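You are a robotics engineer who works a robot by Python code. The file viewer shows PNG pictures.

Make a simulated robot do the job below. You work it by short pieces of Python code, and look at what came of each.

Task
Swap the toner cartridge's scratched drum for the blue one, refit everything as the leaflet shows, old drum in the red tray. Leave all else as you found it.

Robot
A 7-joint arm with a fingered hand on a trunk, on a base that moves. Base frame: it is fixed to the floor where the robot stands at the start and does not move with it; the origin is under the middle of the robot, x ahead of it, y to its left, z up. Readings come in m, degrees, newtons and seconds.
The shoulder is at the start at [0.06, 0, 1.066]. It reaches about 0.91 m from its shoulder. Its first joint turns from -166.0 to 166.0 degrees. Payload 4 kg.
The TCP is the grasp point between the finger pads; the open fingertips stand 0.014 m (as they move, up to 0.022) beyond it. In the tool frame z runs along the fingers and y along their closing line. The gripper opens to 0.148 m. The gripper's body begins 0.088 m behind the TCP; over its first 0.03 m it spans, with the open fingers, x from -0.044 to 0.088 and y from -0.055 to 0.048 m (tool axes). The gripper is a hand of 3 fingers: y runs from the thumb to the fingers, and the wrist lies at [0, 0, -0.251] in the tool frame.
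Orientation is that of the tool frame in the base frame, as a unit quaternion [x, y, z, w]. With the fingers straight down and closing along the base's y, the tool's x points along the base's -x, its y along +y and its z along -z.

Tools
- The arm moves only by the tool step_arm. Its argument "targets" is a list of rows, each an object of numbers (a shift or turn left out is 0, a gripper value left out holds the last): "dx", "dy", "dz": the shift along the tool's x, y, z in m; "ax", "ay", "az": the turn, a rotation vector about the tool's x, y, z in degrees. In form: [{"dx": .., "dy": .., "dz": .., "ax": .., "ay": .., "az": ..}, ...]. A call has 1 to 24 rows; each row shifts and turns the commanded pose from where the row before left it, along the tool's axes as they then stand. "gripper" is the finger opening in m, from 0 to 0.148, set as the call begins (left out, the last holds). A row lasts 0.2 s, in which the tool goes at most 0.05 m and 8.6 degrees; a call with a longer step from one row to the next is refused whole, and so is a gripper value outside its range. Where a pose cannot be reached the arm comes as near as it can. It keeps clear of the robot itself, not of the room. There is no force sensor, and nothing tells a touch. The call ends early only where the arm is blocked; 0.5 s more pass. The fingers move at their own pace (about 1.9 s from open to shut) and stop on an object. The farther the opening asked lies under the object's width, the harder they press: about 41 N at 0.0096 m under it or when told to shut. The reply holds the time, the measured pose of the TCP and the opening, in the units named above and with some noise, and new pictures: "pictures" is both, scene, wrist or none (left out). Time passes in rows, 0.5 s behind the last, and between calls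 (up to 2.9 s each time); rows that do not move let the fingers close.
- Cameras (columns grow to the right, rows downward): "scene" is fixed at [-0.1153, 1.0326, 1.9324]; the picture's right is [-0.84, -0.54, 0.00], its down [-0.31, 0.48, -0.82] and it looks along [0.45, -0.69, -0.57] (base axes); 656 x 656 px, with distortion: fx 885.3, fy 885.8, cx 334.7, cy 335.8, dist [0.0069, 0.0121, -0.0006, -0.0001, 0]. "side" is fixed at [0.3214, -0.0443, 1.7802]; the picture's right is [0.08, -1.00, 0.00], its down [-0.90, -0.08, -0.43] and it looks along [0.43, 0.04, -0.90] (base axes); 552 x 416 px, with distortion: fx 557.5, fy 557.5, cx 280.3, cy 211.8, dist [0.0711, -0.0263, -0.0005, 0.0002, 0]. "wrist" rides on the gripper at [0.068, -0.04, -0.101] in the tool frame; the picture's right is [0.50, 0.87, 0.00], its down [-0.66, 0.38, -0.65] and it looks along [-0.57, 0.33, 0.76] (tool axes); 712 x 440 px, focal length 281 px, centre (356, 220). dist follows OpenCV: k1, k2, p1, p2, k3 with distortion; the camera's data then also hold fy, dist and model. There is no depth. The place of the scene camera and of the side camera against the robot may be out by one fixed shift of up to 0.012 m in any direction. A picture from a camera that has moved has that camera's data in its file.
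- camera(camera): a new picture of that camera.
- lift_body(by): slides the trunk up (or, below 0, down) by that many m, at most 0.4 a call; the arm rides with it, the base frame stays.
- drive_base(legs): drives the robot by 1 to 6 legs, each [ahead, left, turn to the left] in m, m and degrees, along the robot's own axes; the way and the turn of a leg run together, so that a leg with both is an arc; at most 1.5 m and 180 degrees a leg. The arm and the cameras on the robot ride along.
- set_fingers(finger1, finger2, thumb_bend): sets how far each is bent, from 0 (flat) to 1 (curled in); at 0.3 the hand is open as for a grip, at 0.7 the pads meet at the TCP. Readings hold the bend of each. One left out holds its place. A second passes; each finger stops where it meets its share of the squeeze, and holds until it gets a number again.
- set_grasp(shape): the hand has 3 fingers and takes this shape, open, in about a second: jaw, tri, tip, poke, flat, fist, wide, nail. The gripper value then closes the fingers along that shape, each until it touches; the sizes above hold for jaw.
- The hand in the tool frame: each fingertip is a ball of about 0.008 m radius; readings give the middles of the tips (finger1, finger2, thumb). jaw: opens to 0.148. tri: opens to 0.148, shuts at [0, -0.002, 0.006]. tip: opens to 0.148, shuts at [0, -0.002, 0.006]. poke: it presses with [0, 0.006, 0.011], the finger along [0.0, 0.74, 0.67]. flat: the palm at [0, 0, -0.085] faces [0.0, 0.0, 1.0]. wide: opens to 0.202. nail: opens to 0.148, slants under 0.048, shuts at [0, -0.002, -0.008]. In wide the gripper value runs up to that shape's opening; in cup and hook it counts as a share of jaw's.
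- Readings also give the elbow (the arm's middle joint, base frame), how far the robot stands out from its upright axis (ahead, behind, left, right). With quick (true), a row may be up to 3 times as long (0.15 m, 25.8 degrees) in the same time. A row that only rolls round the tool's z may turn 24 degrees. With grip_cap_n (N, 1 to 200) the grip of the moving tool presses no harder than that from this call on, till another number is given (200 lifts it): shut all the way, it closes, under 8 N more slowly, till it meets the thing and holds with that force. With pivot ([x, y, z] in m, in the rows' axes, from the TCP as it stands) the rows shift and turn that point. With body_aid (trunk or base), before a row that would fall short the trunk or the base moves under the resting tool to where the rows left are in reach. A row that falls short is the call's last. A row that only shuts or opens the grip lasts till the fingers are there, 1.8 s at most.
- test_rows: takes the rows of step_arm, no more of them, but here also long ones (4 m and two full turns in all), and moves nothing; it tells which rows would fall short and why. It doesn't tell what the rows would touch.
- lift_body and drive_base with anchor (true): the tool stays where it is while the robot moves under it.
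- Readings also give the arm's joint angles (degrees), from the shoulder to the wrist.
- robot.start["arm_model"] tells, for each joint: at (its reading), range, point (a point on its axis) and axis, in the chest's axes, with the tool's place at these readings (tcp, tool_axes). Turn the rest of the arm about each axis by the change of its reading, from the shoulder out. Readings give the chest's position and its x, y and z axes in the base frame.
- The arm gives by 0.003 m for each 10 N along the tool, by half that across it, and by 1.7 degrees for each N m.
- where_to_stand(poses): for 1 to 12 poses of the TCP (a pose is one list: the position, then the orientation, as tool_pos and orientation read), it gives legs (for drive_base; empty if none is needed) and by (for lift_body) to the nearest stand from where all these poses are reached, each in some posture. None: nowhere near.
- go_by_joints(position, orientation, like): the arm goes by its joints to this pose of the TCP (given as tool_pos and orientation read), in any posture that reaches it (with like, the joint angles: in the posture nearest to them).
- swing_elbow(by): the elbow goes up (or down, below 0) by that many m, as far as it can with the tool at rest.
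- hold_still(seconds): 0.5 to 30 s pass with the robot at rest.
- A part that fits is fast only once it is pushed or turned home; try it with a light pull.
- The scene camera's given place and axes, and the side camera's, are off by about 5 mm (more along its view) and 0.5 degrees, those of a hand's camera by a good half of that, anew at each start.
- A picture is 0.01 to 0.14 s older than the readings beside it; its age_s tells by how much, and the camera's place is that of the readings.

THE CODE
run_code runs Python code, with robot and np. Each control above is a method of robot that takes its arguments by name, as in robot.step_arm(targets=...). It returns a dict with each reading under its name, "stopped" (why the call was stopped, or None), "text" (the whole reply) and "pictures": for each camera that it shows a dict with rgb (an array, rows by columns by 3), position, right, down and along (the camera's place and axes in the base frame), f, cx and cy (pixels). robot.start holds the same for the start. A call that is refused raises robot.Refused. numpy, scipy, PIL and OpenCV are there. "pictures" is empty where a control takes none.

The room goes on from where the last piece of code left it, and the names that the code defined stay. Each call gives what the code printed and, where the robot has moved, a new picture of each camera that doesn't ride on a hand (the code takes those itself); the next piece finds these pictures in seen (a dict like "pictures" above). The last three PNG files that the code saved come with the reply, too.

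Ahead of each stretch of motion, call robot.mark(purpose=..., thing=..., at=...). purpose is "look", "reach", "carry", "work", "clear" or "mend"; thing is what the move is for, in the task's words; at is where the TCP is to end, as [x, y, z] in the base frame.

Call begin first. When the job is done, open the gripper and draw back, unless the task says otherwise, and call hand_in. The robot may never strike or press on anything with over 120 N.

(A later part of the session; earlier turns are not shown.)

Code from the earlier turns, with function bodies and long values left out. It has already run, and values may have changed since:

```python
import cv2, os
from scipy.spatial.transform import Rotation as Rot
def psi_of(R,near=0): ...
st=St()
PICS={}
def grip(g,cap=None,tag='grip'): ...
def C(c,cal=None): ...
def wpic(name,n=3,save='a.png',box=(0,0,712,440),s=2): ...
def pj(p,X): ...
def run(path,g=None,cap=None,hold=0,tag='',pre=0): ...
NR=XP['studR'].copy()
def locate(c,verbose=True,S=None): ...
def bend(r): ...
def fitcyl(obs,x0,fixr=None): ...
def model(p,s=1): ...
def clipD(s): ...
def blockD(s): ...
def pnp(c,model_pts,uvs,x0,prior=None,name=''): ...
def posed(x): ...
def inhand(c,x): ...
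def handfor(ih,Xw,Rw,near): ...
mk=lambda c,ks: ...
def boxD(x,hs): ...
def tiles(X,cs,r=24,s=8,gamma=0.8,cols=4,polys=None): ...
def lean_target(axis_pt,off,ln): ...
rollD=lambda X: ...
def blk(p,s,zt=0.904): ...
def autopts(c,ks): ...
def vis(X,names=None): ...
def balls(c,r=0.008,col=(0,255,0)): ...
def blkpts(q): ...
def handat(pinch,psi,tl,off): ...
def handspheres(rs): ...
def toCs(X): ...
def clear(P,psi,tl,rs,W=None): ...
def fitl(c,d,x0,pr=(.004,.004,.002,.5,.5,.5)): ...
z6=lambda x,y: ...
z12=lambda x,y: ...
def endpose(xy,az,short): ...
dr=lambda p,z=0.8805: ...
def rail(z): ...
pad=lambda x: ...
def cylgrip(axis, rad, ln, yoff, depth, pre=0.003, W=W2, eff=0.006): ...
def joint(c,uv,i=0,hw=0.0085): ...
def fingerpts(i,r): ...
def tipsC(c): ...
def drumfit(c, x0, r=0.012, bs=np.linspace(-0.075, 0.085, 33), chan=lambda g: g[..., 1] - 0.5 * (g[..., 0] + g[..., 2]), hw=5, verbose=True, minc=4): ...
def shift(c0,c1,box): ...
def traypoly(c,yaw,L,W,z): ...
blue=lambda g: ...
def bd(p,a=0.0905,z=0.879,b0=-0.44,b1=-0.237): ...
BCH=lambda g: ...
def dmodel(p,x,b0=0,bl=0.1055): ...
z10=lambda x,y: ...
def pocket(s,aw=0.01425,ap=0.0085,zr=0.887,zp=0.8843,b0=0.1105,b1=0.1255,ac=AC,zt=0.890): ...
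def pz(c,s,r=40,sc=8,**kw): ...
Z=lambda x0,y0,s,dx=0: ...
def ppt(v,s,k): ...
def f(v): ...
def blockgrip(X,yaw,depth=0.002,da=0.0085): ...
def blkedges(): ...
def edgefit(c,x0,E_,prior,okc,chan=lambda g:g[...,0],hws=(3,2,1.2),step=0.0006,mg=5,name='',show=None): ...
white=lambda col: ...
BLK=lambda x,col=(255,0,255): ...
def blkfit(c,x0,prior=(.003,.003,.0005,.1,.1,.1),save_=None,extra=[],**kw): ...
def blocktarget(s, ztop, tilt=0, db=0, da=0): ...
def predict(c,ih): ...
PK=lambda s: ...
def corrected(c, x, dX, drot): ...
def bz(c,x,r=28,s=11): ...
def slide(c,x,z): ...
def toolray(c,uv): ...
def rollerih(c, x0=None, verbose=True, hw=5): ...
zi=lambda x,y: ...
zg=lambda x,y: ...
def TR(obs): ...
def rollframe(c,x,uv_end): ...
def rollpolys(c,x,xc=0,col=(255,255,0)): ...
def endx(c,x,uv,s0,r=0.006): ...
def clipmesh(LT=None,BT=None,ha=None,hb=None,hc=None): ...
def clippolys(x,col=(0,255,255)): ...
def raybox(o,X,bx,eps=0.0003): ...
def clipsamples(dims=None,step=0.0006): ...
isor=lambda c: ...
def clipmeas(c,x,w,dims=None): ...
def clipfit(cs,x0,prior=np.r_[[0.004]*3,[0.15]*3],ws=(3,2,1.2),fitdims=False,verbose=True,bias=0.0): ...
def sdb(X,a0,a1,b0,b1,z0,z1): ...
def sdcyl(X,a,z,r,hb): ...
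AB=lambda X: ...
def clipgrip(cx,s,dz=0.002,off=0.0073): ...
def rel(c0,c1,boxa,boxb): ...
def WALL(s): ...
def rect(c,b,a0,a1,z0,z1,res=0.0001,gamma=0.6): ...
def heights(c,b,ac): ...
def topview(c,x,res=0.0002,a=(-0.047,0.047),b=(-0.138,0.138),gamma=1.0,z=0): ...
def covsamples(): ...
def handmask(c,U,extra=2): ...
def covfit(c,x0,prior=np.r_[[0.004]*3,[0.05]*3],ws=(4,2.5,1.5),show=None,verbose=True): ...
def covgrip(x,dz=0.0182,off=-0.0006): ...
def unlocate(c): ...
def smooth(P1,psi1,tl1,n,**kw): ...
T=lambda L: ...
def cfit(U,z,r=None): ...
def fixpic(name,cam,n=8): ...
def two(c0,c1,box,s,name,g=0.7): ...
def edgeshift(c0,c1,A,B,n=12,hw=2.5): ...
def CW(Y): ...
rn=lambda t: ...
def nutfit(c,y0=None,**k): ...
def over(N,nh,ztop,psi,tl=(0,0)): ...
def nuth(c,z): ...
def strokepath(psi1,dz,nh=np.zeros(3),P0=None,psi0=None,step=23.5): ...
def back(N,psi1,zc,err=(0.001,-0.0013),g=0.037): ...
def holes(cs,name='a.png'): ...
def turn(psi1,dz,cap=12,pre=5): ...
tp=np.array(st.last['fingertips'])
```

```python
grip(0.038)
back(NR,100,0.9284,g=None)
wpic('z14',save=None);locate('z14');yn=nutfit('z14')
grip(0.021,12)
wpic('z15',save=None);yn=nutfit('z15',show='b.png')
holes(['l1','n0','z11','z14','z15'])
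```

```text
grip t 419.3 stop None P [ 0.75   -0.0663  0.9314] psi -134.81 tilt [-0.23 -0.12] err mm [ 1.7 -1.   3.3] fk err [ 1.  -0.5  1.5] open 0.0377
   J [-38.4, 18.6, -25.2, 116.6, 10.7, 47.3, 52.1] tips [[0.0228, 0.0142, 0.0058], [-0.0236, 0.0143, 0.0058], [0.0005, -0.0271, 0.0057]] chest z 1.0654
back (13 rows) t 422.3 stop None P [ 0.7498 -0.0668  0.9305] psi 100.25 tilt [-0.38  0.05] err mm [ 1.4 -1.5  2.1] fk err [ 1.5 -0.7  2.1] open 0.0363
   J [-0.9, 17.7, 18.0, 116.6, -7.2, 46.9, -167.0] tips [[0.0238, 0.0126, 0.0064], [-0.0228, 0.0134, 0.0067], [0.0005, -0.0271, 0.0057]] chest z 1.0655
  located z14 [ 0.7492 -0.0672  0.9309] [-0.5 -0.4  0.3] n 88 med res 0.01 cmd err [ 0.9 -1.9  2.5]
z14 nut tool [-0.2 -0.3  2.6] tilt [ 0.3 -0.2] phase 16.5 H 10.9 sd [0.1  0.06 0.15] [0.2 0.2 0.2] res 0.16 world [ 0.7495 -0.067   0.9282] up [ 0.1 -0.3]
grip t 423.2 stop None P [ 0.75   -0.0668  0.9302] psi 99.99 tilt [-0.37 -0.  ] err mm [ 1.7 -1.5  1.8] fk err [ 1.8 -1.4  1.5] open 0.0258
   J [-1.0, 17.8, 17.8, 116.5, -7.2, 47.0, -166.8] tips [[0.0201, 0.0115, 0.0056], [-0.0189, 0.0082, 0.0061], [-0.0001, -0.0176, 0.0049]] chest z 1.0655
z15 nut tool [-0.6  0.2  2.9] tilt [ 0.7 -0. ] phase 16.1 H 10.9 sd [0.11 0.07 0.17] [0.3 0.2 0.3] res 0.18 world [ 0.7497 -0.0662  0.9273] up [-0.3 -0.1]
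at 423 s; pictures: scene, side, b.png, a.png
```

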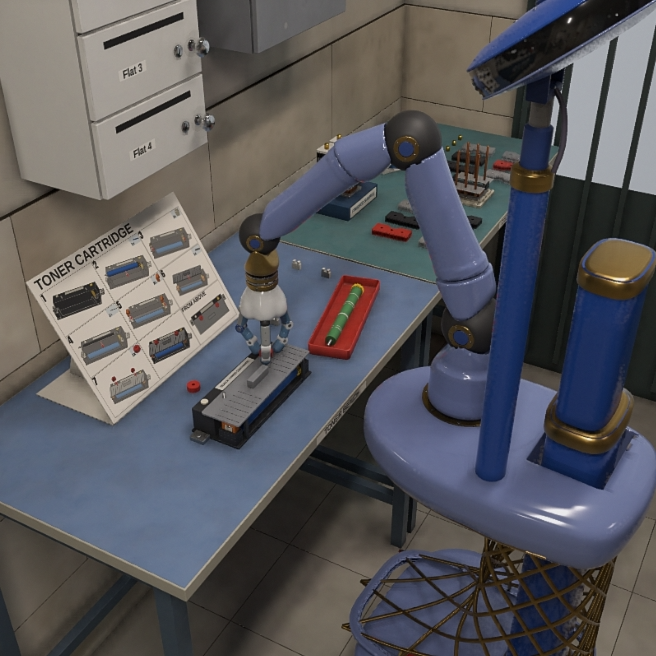

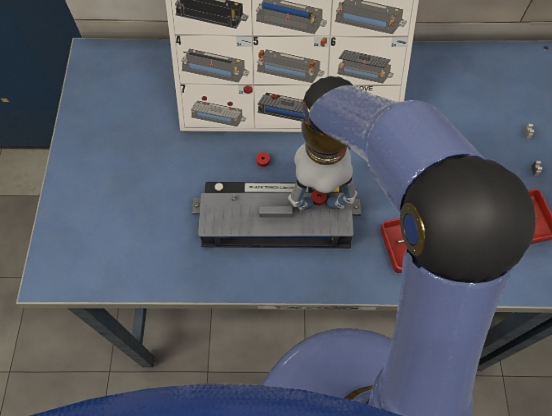

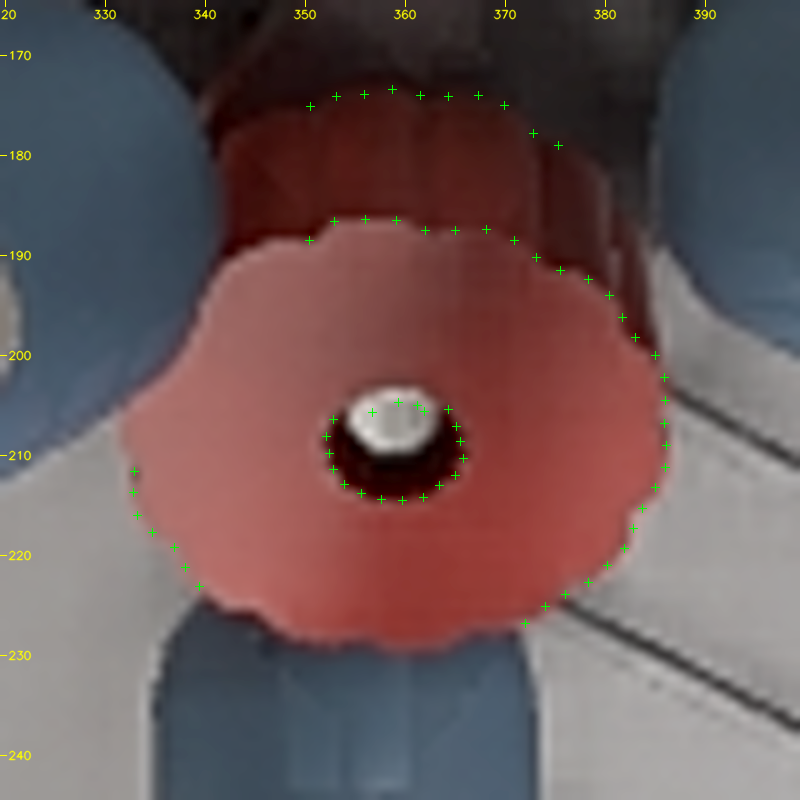

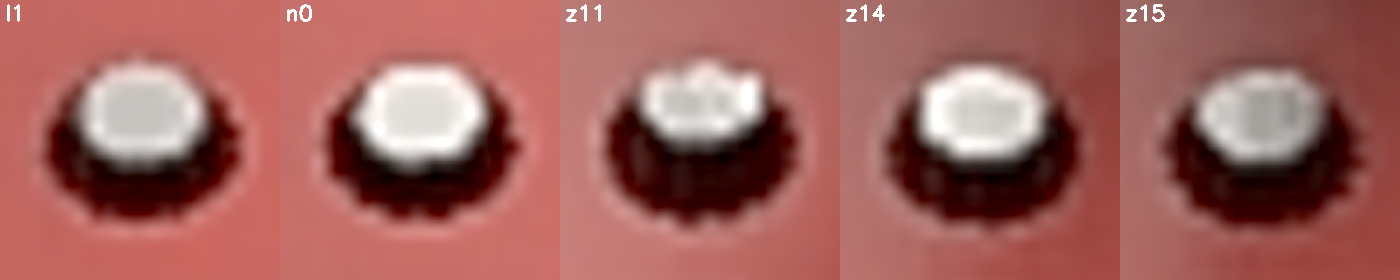

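```python
A=np.r_[st.P,st.psi];P0=st.P+[-0.0003,0.0006,0.0007]
run([np.r_[P0,st.psi]]*3+strokepath(55,0,P0=P0,step=15),g=0.017,cap=12,tag='turn')
wpic('z16',save=None);locate('z16');yn=nutfit('z16',show='b.png')
holes(['l1','n0','z14','z15','z16'])
```

```text
turn (7 rows) t 425.1 stop None P [ 0.7512 -0.0703  0.9304] psi 55.45 tilt [ 0.1  -0.13] err mm [ 3.1 -5.6  1.3] fk err [ 2.9 -4.   0. ] open 0.0245
   J [-7.4, 17.2, 10.3, 116.8, -4.6, 46.3, -124.9] tips [[0.0234, -0.0011, 0.0047], [-0.0176, 0.0074, 0.005], [0.0008, -0.0149, 0.0036]] chest z 1.0659
  located z16 [ 0.7509 -0.0701  0.931 ] [-0.3  0.2  0.6] n 80 med res 0.11 cmd err [ 2.8 -5.4  1.9]
z16 nut tool [-1.3  3.1  2.2] tilt [ 0.5 -0.7] phase 21.7 H 10.9 sd [0.12 0.08 0.18] [0.3 0.3 0.3] res 0.15 world [ 0.7491 -0.0673  0.9288] up [-0.9 -0.2]
at 425 s; pictures: scene, side, b.png, a.png
```

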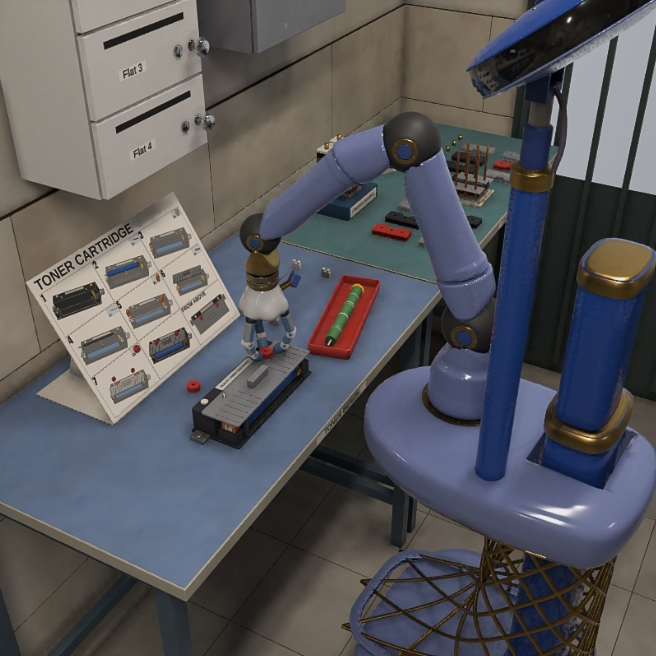

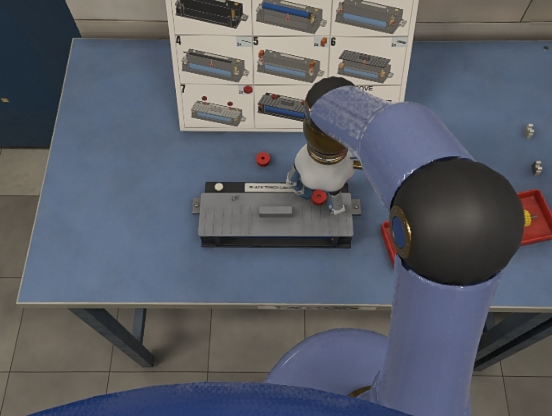

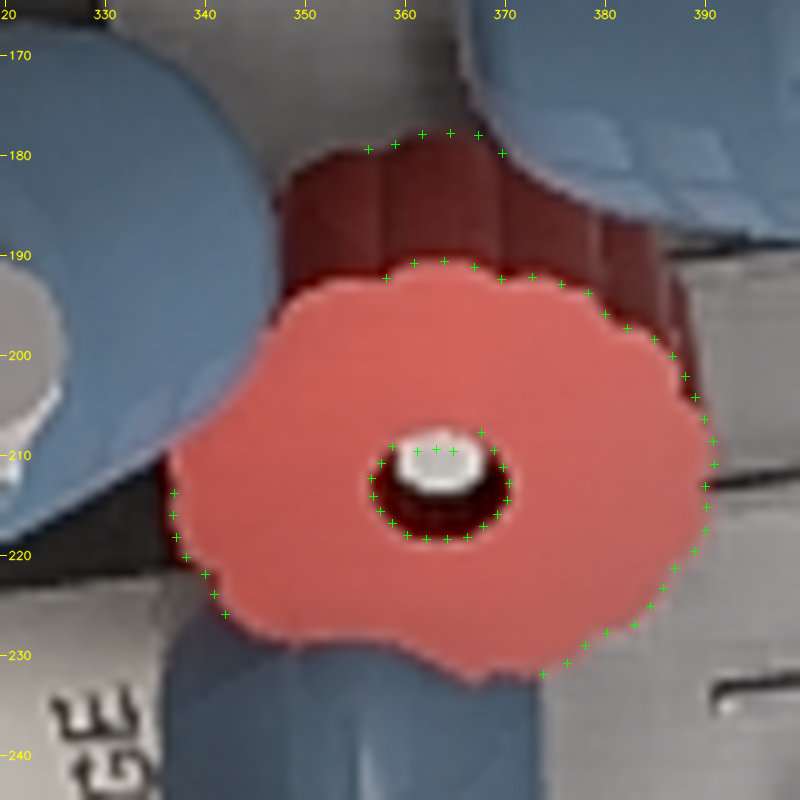

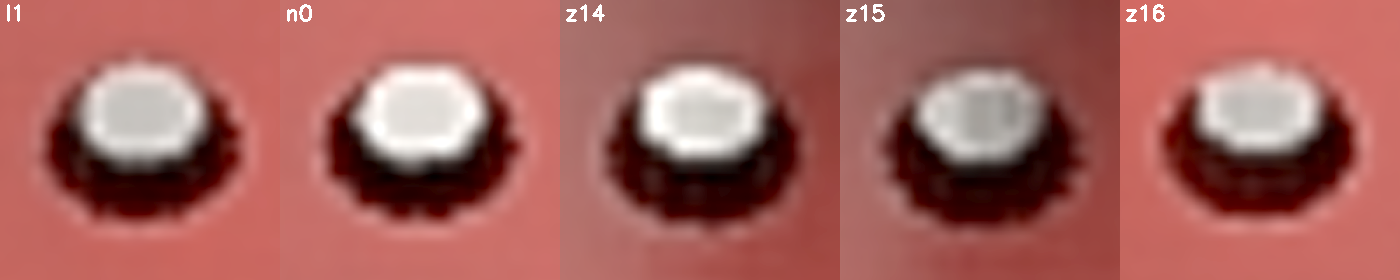

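```python
P1=np.array([0.7484,-0.0653,0.9303])
run([np.r_[st.P,st.psi],np.r_[P1,st.psi]],g=0.033)
wpic('z17',save=None);locate('z17');yn=nutfit('z17')
grip(0.015,12)
wpic('z18',save=None);locate('z18');yn=nutfit('z18',show='b.png')
holes(['l1','n0','z14','z17','z18'])
```

```text
(2 rows) t 426.6 stop None P [ 0.7496 -0.0667  0.9318] psi 55.20 tilt [0.05 0.02] err mm [ 1.2 -1.4  1.5] fk err [ 1.9 -0.3  1. ] open 0.0328
   J [-7.5, 17.0, 10.5, 116.6, -4.2, 46.7, -124.6] tips [[0.0267, 0.0007, 0.0038], [-0.0213, 0.0093, 0.0054], [0.0001, -0.0203, 0.0039]] chest z 1.0654
  located z17 [ 0.7495 -0.0669  0.9327] [-0.1 -0.2  0.9] n 90 med res 0.1 cmd err [ 1.1 -1.6  2.4]
z17 nut tool [0.4 0.2 4.6] tilt [ 0.3 -0.5] phase 25.7 H 10.9 sd [0.1  0.07 0.16] [0.3 0.2 0.3] res 0.13 world [ 0.7491 -0.0671  0.9281] up [-0.6 -0.7]
grip t 427.9 stop None P [ 0.7501 -0.0658  0.9316] psi 55.21 tilt [0.03 0.05] err mm [ 1.7 -0.5  1.3] fk err [ 1.5 -0.3  0.5] open 0.0268
   J [-7.5, 17.0, 10.5, 116.7, -4.2, 46.6, -124.6] tips [[0.0163, 0.0084, 0.0054], [-0.0152, 0.0078, 0.0053], [-0.0004, -0.0189, 0.0039]] chest z 1.0654
  located z18 [ 0.749  -0.0663  0.9324] [-1.1 -0.5  0.8] n 87 med res 0.11 cmd err [ 0.6 -1.   2.1]
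z18 nut tool [ 0.3 -0.3  4.4] tilt [-0.1 -0.7] phase 25.4 H 10.9 sd [0.12 0.07 0.19] [0.4 0.3 0.3] res 0.16 world [ 0.7491 -0.0667  0.928 ] up [-0.4 -0.7]
at 428 s; pictures: scene, side, b.png, a.png
```

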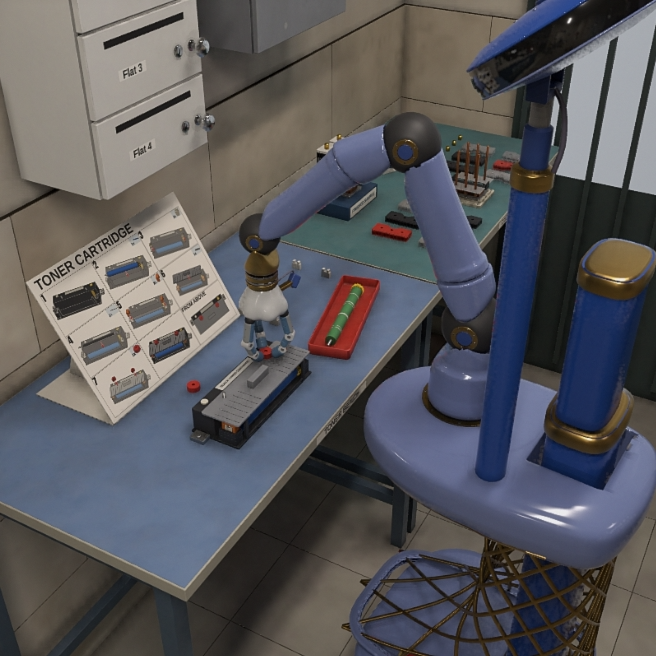

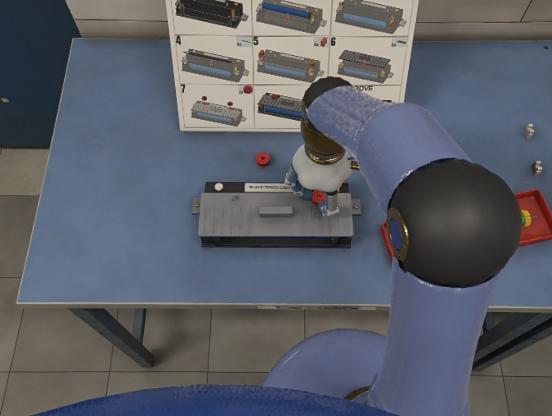

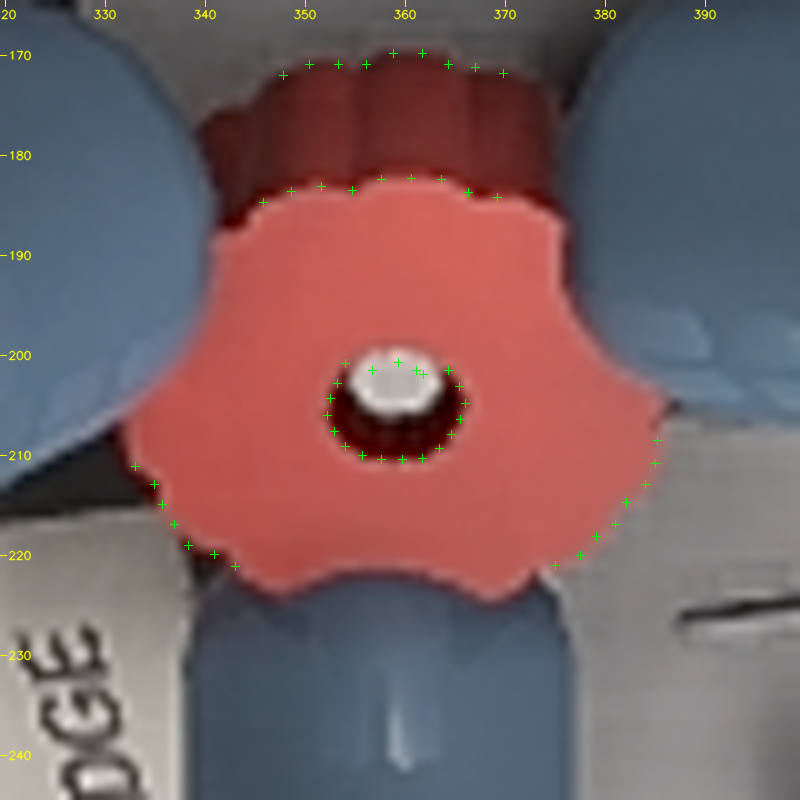

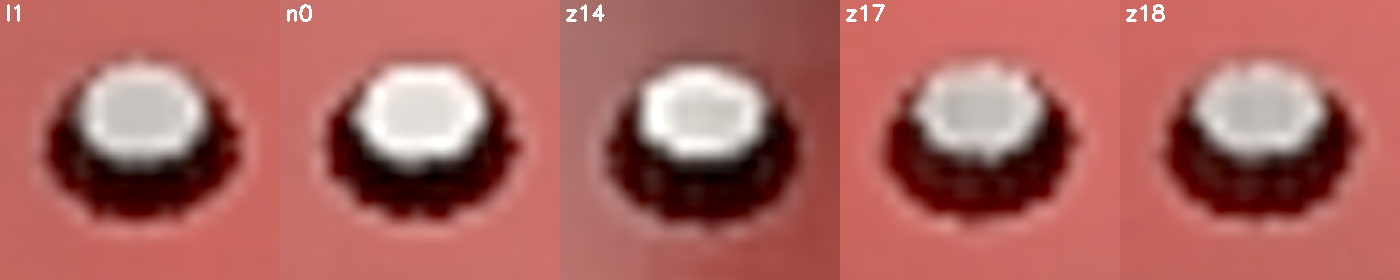

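```python
LOB=360/14
def tipaz(): t=np.array(st.last['fingertips']);return (np.degrees(np.arctan2(t[:,1],t[:,0]))-[30,150,-90]+180)%360-180
def feel(pref,i0,ph0,steps=5,d=36,lim=-255):
    for i in range(steps):
        if st.psi-d<lim: print('end of stroke');break
        run([np.r_[st.P,st.psi-d/2],np.r_[st.P,st.psi-d]],tag='turn')
        c='%s%d'%(pref,i0+i);wpic(c,save=None);y=nutfit(c,show='b.png');lag=(ph0-np.degrees(y[5])+LOB/2)%LOB-LOB/2
        print('   lag %.1f'%lag,'tips',tipaz().round(0))
        if abs(lag)>4 or np.abs(tipaz()).max()>14 or np.linalg.norm(y[:2])>0.003: break
    return c
c=feel('z',19,25.4)
holes(['l1','n0','z14','z18',c])
```

```text
turn (2 rows) t 429.4 stop None P [ 0.75   -0.0658  0.9329] psi 19.11 tilt [ 0.06 -0.09] err mm [ 1.6 -0.5  2.6] fk err [ 1.2 -0.5  0.7] open 0.0256
   J [-12.7, 16.7, 4.6, 116.8, -2.0, 46.5, -90.5] tips [[0.0155, 0.0075, 0.0051], [-0.0152, 0.0078, 0.0053], [-0.0004, -0.0189, 0.0039]] chest z 1.0653
z19 nut tool [ 0.6 -0.8  4.2] tilt [ 0.5 -0.7] phase 25.4 H 10.9 sd [0.11 0.07 0.18] [0.4 0.3 0.3] res 0.14 world [ 0.7497 -0.0667  0.9287] up [-0.9  0.4]
   lag -0.0 tips [-4.  3. -1.]
turn (2 rows) t 430.3 stop None P [ 0.7499 -0.0668  0.9325] psi -17.10 tilt [ 0.01 -0.23] err mm [ 1.5 -1.5  2.2] fk err [ 1.6 -0.4  1.3] open 0.0251
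   J [-17.7, 16.7, -1.1, 116.6, 0.2, 46.7, -56.3] tips [[0.0155, 0.0075, 0.0051], [-0.0152, 0.0078, 0.0053], [-0.0004, -0.0189, 0.0039]] chest z 1.0654
z20 nut tool [ 0.1 -0.4  5.1] tilt [-0.5 -0.4] phase 23.9 H 10.9 sd [0.12 0.08 0.2 ] [0.4 0.3 0.4] res 0.18 world [ 0.7497 -0.0671  0.9274] up [-0.5 -0.2]
   lag 1.5 tips [-4.  3. -1.]
turn (2 rows) t 431.1 stop None P [ 0.7502 -0.0665  0.933 ] psi -53.09 tilt [0.27 0.01] err mm [ 1.8 -1.2  2.7] fk err [ 1.6 -0.6  1.1] open 0.0248
   J [-25.1, 16.8, -9.7, 116.8, 3.8, 46.5, -23.5] tips [[0.0155, 0.0075, 0.0051], [-0.0152, 0.0078, 0.0053], [-0.0004, -0.0189, 0.0039]] chest z 1.065
z21 nut tool [ 0.4 -0.7  4.7] tilt [-0.2 -0. ] phase 23.5 H 10.9 sd [0.11 0.07 0.18] [0.4 0.3 0.4] res 0.17 world [ 0.7494 -0.0665  0.9283] up [-0.5 -0.1]
   lag 1.9 tips [-4.  3. -1.]
turn (2 rows) t 432.0 stop None P [ 0.7495 -0.0677  0.9328] psi -89.31 tilt [-0.15  0.12] err mm [ 1.1 -2.4  2.5] fk err [ 0.8 -0.9  1. ] open 0.0256
   J [-30.0, 17.2, -15.5, 116.7, 6.4, 47.0, 10.2] tips [[0.0155, 0.0075, 0.0051], [-0.0149, 0.0086, 0.006], [-0.0004, -0.0189, 0.0039]] chest z 1.065
z22 nut tool [ 0.1 -0.3  4.7] tilt [-1.   0.3] phase 20.1 H 10.9 sd [0.12 0.07 0.19] [0.4 0.3 0.4] res 0.19 world [ 0.7492 -0.0676  0.9281] up [-0.8 -0.5]
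   lag 5.3 tips [-4.  0. -1.]
at 432 s; pictures: scene, side, b.png, a.png
```

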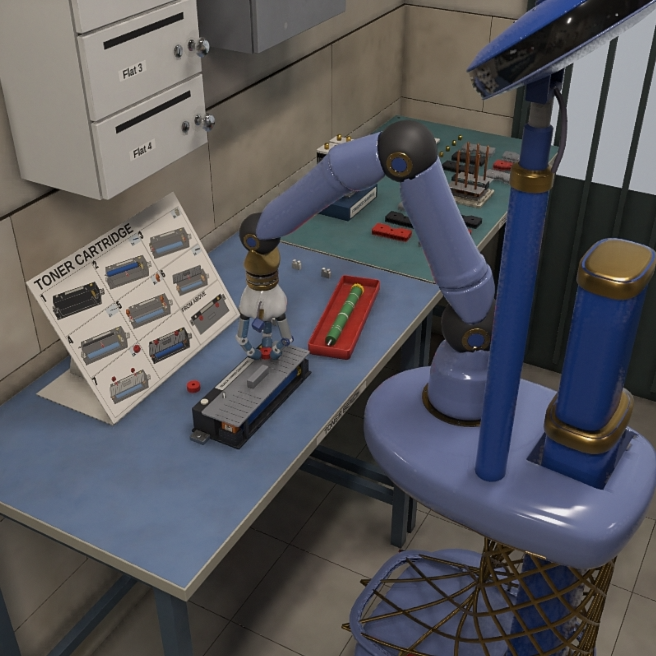

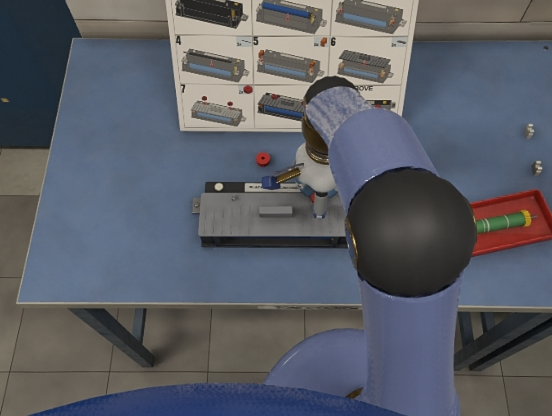

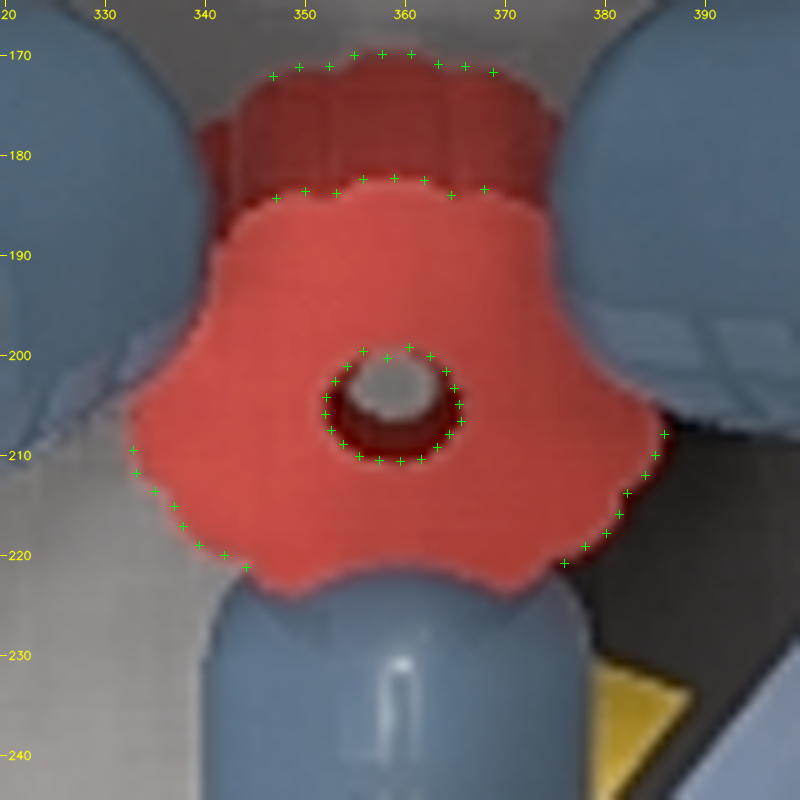

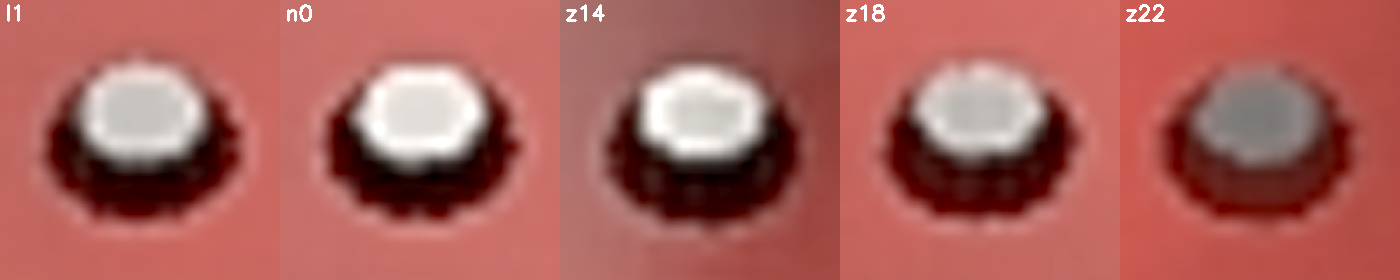

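```python
def feel2(pref,i0,phprev,steps=3,d=20,lim=-255):
    for i in range(steps):
        if st.psi-d<lim: print('end of stroke');break
        run([np.r_[st.P,st.psi-d/2],np.r_[st.P,st.psi-d]],tag='turn')
        c='%s%d'%(pref,i0+i);wpic(c,save=None);y=nutfit(c,show='b.png');ph=np.degrees(y[5]);lag=(phprev-ph+3)%LOB-3;phprev=ph
        print('   lag in this step %.1f of %d'%(lag,d),'tips',tipaz().round(0))
        if lag>0.6*d or np.abs(tipaz()).max()>16 or np.linalg.norm(y[:2])>0.003: break
    return c
c=feel2('z',23,20.1)
holes(['l1','n0','z18','z22',c])
```

```text
turn (2 rows) t 433.5 stop None P [ 0.7499 -0.0664  0.9333] psi -108.78 tilt [-0.25  0.11] err mm [ 1.5 -1.1  3. ] fk err [ 1.3 -0.5  1.3] open 0.0259
   J [-32.7, 17.5, -18.6, 116.5, 7.7, 47.3, 28.6] tips [[0.0155, 0.0075, 0.0051], [-0.0149, 0.0106, 0.0066], [0.0001, -0.0173, 0.0051]] chest z 1.065
z23 nut tool [-0.7 -0.2  5. ] tilt [-1.1  0.4] phase 11.7 H 10.9 sd [0.12 0.08 0.19] [0.4 0.3 0.4] res 0.13 world [ 0.7495 -0.067   0.9283] up [-0.9 -0.1]
   lag in this step 8.4 of 20 tips [-4. -5.  0.]
turn (2 rows) t 434.4 stop None P [ 0.7502 -0.0665  0.9332] psi -128.74 tilt [-0.42  0.18] err mm [ 1.8 -1.2  2.9] fk err [ 1.3 -0.7  1.1] open 0.0249
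   J [-35.4, 17.9, -21.9, 116.4, 9.3, 47.6, 47.0] tips [[0.0155, 0.0075, 0.0051], [-0.0149, 0.0106, 0.0066], [0.0001, -0.0173, 0.0051]] chest z 1.065
z24 nut tool [-0.9  0.   5.5] tilt [-1.   0.4] phase 9.0 H 10.9 sd [0.12 0.08 0.2 ] [0.4 0.3 0.4] res 0.17 world [ 0.7496 -0.0672  0.9277] up [-0.6  0.2]
   lag in this step 2.7 of 20 tips [-4. -5.  0.]
turn (2 rows) t 435.3 stop None P [ 0.7505 -0.0677  0.9329] psi -148.51 tilt [-0.17  0.03] err mm [ 2.1 -2.4  2.6] fk err [ 2.2 -2.2  1.9] open 0.0245
   J [-38.4, 18.2, -25.5, 116.4, 10.5, 47.7, 65.6] tips [[0.0089, 0.0129, 0.0049], [-0.0141, 0.0104, 0.0051], [-0.0002, -0.019, 0.0035]] chest z 1.0651
z25 nut tool [-0.6 -1.6  6.3] tilt [-1.   0.1] phase 24.4 H 10.9 sd [0.13 0.08 0.22] [0.5 0.3 0.3] res 0.14 world [ 0.749  -0.0667  0.9265] up [-0.4  0.8]
   lag in this step 10.3 of 20 tips [25. -6. -1.]
at 435 s; pictures: scene, side, b.png, a.png
```

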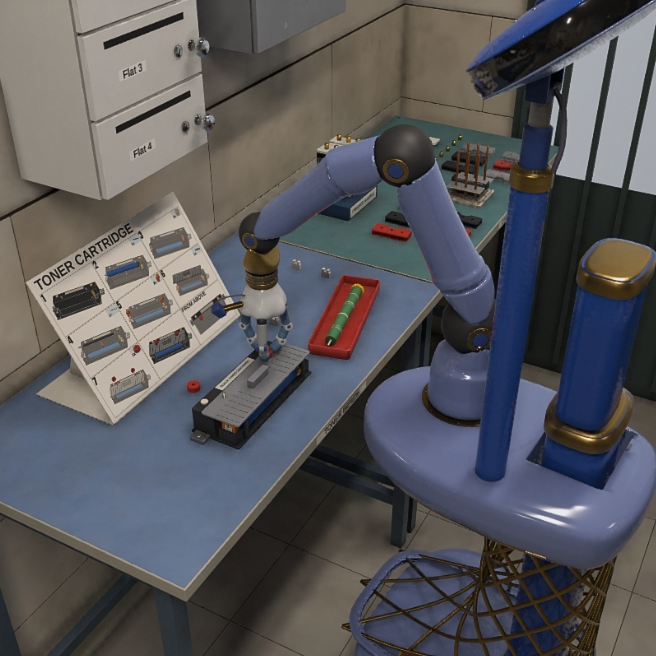

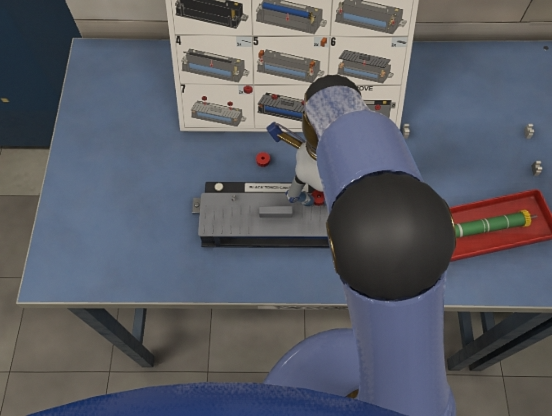

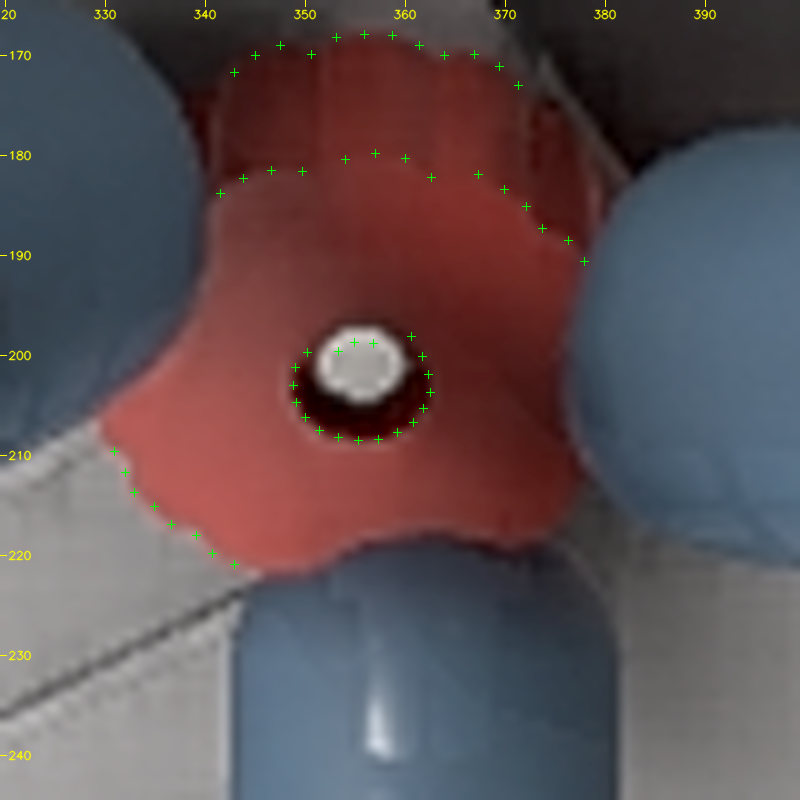

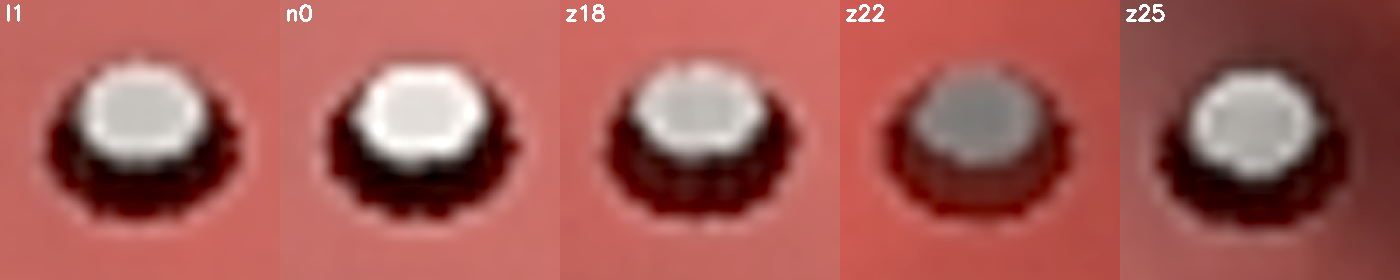

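```python
run([np.r_[st.P,st.psi],np.r_[0.7481,-0.0652,0.9297,st.psi]],g=0.034)
wpic('z26',n=6,save=None);locate('z26');yn=nutfit('z26',show='b.png')
def depth(c,y=None,verbose=True):
    y=nutfit(c,verbose=False) if y is None else y;p=C(c);q=PICS[c];G=q['rgb'][...,1].astype(np.float32);P_=lambda X:pj(p,q['P']+X@q['R'].T)
    ax=Rot.from_rotvec([y[3],y[4],0]);best=[]
    th=np.arctan2(-0.04,0.068)+np.radians(np.arange(80,281,10))
    def smp(d,r): U=P_(y[:3]+ax.apply(np.c_[r*np.cos(th),r*np.sin(th),th*0+d])).astype(np.float32);return cv2.remap(G,U[None,:,0],U[None,:,1],cv2.INTER_CUBIC)[0]
    ds=np.arange(0,0.005,0.00005);sc=[(smp(d,0.00185)-smp(d,0.00235)).mean() for d in ds];d=ds[np.argmax(sc)]
    if verbose: print(c,'tip depth %.2f mm'%(d*1000),'score %.0f'%max(sc),'world phase %.1f'%((np.degrees(y[5])-psi_of(q['R'],0))%LOB))
    return d
for c in ('l1','l4','l6','n0','n1','z8','z10','z11','z14','z15','z17','z18','z19','z20','z21','z22','z23','z24','z25','z26'): depth(c)
holes(['l1','n0','z22','z25','z26'])
```

```text
(2 rows) t 437.8 stop None P [ 0.749  -0.0666  0.9329] psi -148.77 tilt [-0.23 -0.11] err mm [ 0.9 -1.4  3.2] fk err [ 1.  -0.9  1.1] open 0.0354
   J [-38.7, 18.2, -25.5, 116.7, 10.5, 47.4, 66.1] tips [[0.0214, 0.0119, 0.0055], [-0.0211, 0.0122, 0.006], [0.0004, -0.0251, 0.0062]] chest z 1.065
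  located z26 [ 0.7488 -0.0663  0.9323] [-0.3  0.3 -0.6] n 73 med res 0.09 cmd err [ 0.7 -1.1  2.6]
z26 nut tool [0.3 0.6 5. ] tilt [-0.1 -0.2] phase 24.5 H 10.9 sd [0.09 0.06 0.14] [0.2 0.2 0.2] res 0.16 world [ 0.7493 -0.0666  0.9273] up [0.3 0.3]
l1 tip depth 1.95 mm score 129 world phase 8.1
l4 tip depth 3.90 mm score 84 world phase 18.0
l6 tip depth 4.95 mm score 41 world phase 12.2
n0 tip depth 1.90 mm score 158 world phase 8.7
n1 tip depth 2.40 mm score 79 world phase 2.5
z8 tip depth 4.15 mm score 41 world phase 4.4
z10 tip depth 2.95 mm score 129 world phase 3.5
z11 tip depth 3.20 mm score 135 world phase 24.8
z14 tip depth 2.45 mm score 149 world phase 19.1
z15 tip depth 2.30 mm score 107 world phase 19.0
z17 tip depth 2.35 mm score 120 world phase 21.8
z18 tip depth 2.40 mm score 124 world phase 21.7
z19 tip depth 2.15 mm score 60 world phase 6.3
z20 tip depth 2.15 mm score 48 world phase 15.3
z21 tip depth 2.10 mm score 45 world phase 25.1
z22 tip depth 1.85 mm score 55 world phase 6.6
z23 tip depth 2.00 mm score 64 world phase 17.6
z24 tip depth 1.90 mm score 129 world phase 9.1
z25 tip depth 1.95 mm score 102 world phase 18.7
z26 tip depth 2.00 mm score 85 world phase 19.0
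at 438 s; pictures: scene, side, b.png, a.png
```

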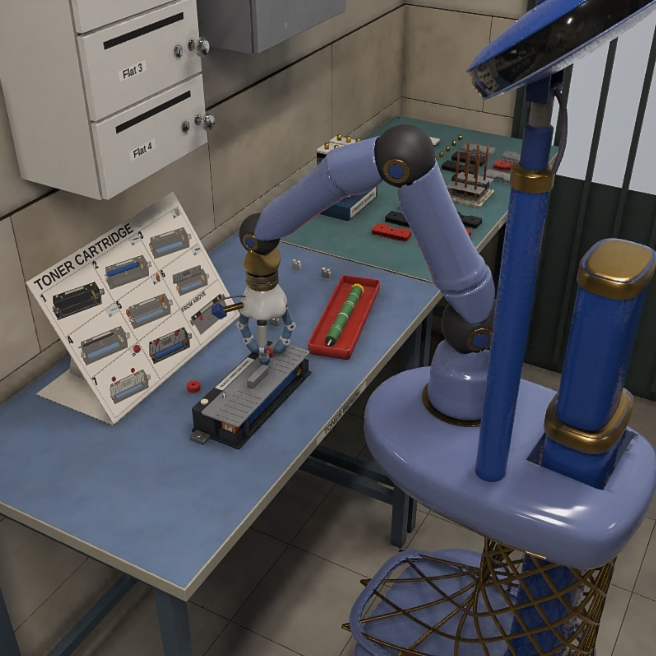

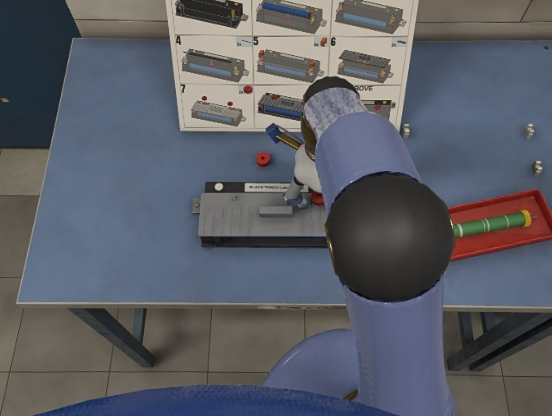

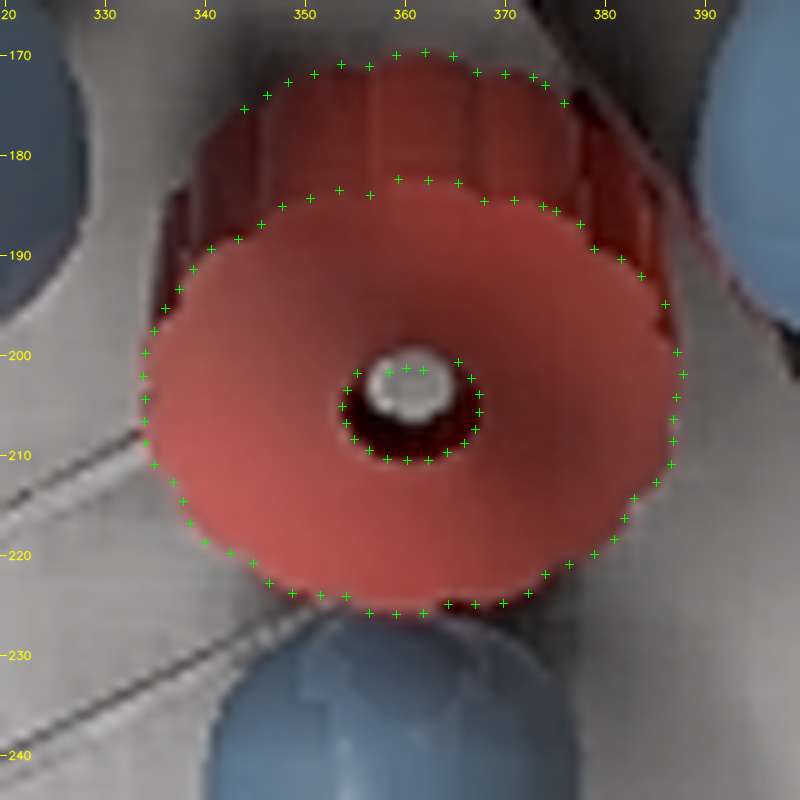

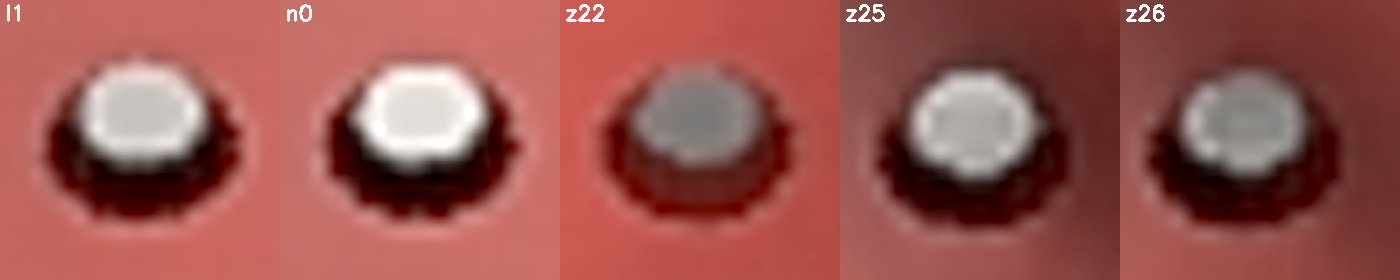

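```python
P1=st.P+[0.0004,-0.0003,-0.0008]
run([np.r_[P1,st.psi]]*5,g=0.014,cap=14)
wpic('z27',save=None);yn=nutfit('z27');print(tipaz())
c=feel2('z',28,np.degrees(yn[5]),steps=3,d=20)
for k in range(27,int(c[1:])+1): depth('z%d'%k)
```

```text
(5 rows) t 439.5 stop None P [ 0.7495 -0.0663  0.9324] psi -148.78 tilt [-0.16 -0.07] err mm [ 1.  -0.8  3.5] fk err [ 0.9 -1.   1.2] open 0.0196
   J [-38.5, 18.3, -25.4, 116.7, 10.6, 47.3, 65.9] tips [[0.0156, 0.01, 0.0066], [-0.0154, 0.0088, 0.005], [0.0001, -0.0175, 0.0061]] chest z 1.065
z27 nut tool [-0.1  0.1  4.7] tilt [ 0.2 -0.2] phase 23.8 H 10.9 sd [0.12 0.07 0.19] [0.4 0.3 0.4] res 0.18 world [ 0.7494 -0.0665  0.9278] up [ 0.4 -0.1]
[2.6609 0.2551 0.3274]
turn (2 rows) t 440.4 stop None P [ 0.7481 -0.0673  0.9316] psi -168.50 tilt [-0.34  0.23] err mm [-0.4 -1.8  2.7] fk err [-0.  -1.2  0.6] open 0.0202
   J [-41.3, 18.8, -28.9, 116.8, 12.6, 47.6, 83.8] tips [[0.018, 0.0054, 0.0063], [-0.0134, 0.0114, 0.0048], [0.0001, -0.0175, 0.0061]] chest z 1.0655
z28 nut tool [ 1.6 -0.2  3.9] tilt [0.4 0.2] phase 5.3 H 10.9 sd [0.13 0.08 0.2 ] [0.4 0.3 0.4] res 0.18 world [ 0.7496 -0.0667  0.9277] up [ 0.2 -0.6]
   lag in this step 18.5 of 20 tips [-13. -10.   0.]
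z27 tip depth 1.90 mm score 92 world phase 18.3
z28 tip depth 1.75 mm score 111 world phase 19.5
at 440 s; pictures: scene, side, b.png
```

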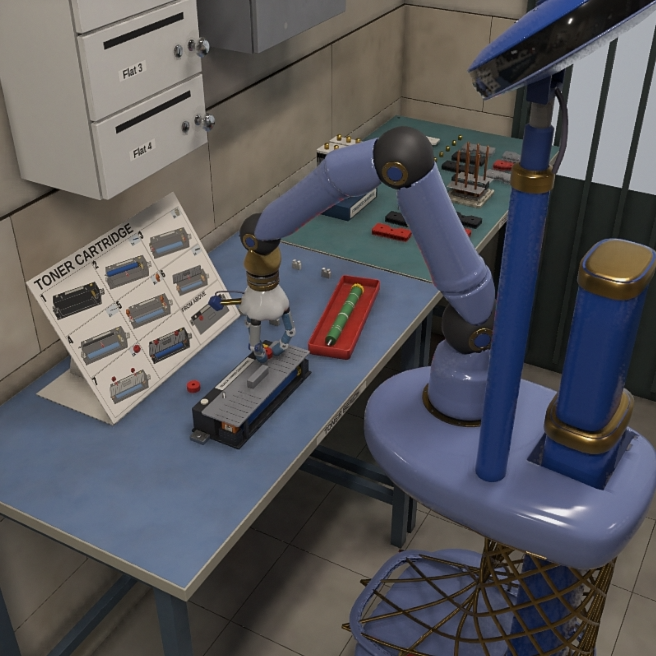

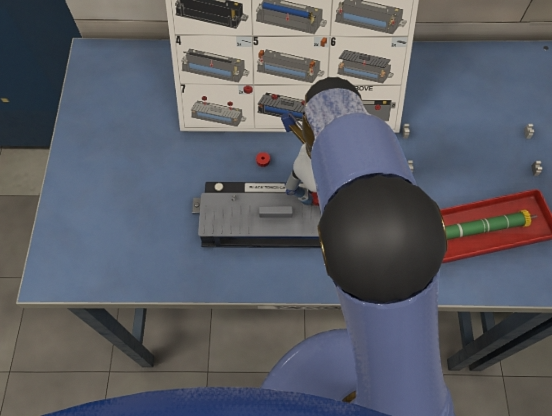

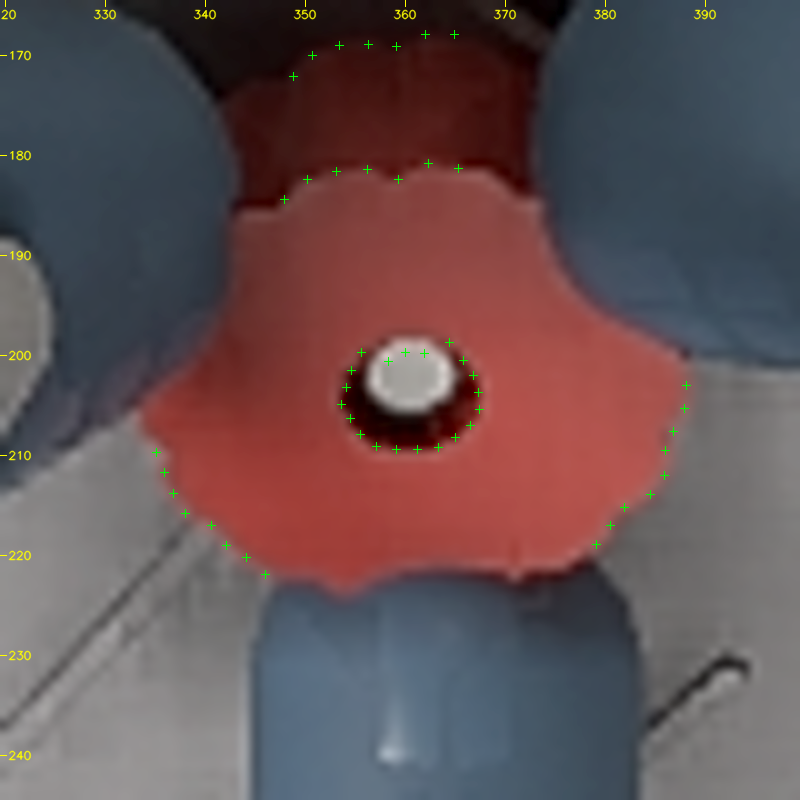

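```python
c=feel2('z',29,5.3,steps=1,d=14)
depth(c)
```

```text
turn (2 rows) t 441.2 stop None P [ 0.7469 -0.0656  0.9315] psi -182.54 tilt [0.02 0.16] err mm [-1.6 -0.1  2.6] fk err [-0.7  0.   1.4] open 0.0201
   J [-45.4, 19.2, -33.4, 117.1, 14.5, 47.6, 96.3] tips [[0.018, 0.0054, 0.0063], [-0.0138, 0.008, 0.0049], [0.0001, -0.0175, 0.0061]] chest z 1.0653
z29 nut tool [2.1 0.4 3.9] tilt [ 0.1 -0.1] phase 24.3 H 10.9 sd [0.12 0.08 0.19] [0.4 0.4 0.4] res 0.18 world [ 0.749  -0.0661  0.9276] up [ 0.  -0.3]
   lag in this step 6.7 of 14 tips [-13.  -0.   0.]
z29 tip depth 1.70 mm score 162 world phase 1.1
at 441 s; pictures: scene, side, b.png
```

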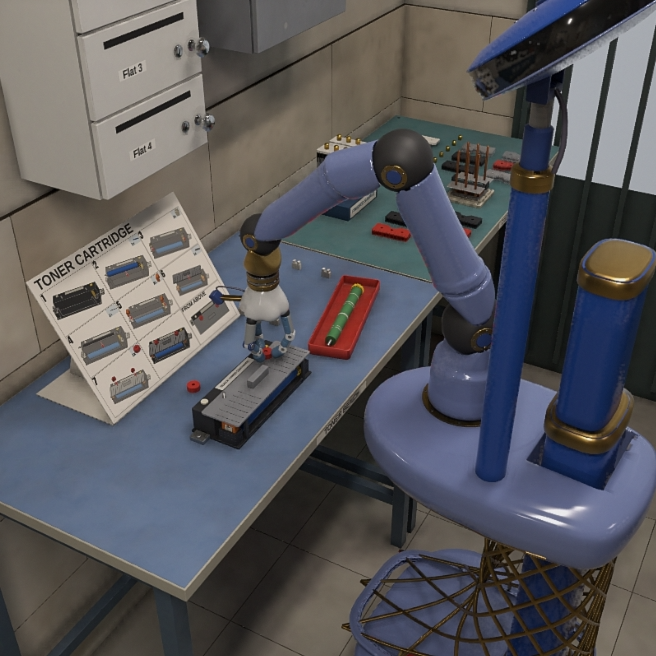

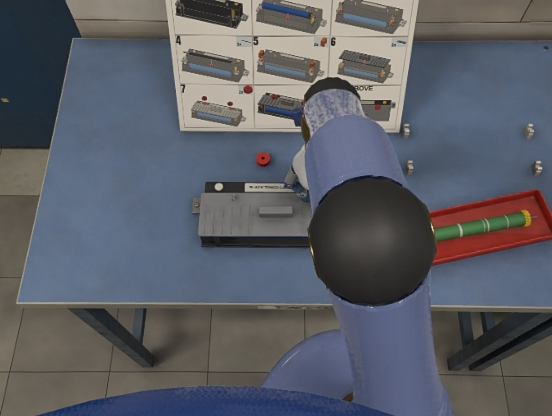

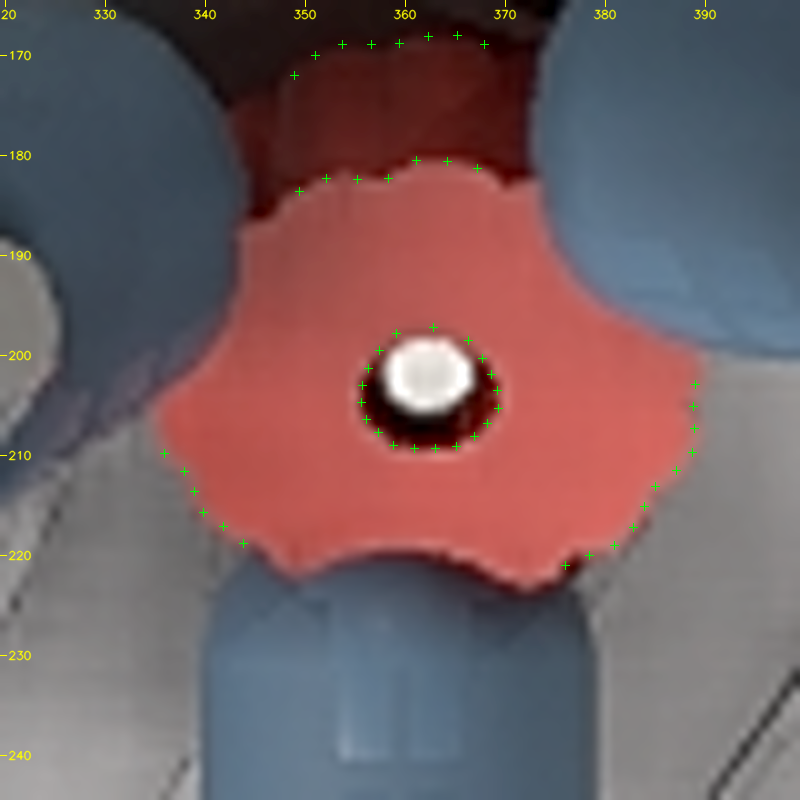

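```python
c=feel2('z',30,24.3,steps=1,d=16)
depth(c)
```

```text
turn (2 rows) t 441.9 stop None P [ 0.7506 -0.066   0.9319] psi -198.40 tilt [-0.02  0.31] err mm [ 2.1 -0.5  3. ] fk err [ 1.8 -0.3  2.1] open 0.0209
   J [-47.6, 20.0, -36.4, 116.7, 16.3, 48.0, 110.4] tips [[0.0163, 0.0041, 0.0049], [-0.0148, 0.0105, 0.0053], [0.0006, -0.0156, 0.0048]] chest z 1.0663
z30 nut tool [-0.6  0.8  3.9] tilt [-0.4  0.2] phase 10.8 H 10.9 sd [0.13 0.08 0.2 ] [0.4 0.4 0.4] res 0.13 world [ 0.7498 -0.0665  0.928 ] up [-0.1  0.1]
   lag in this step 13.5 of 16 tips [-16.  -5.   2.]
z30 tip depth 1.70 mm score 125 world phase 3.4
at 442 s; pictures: scene, side, b.png
```

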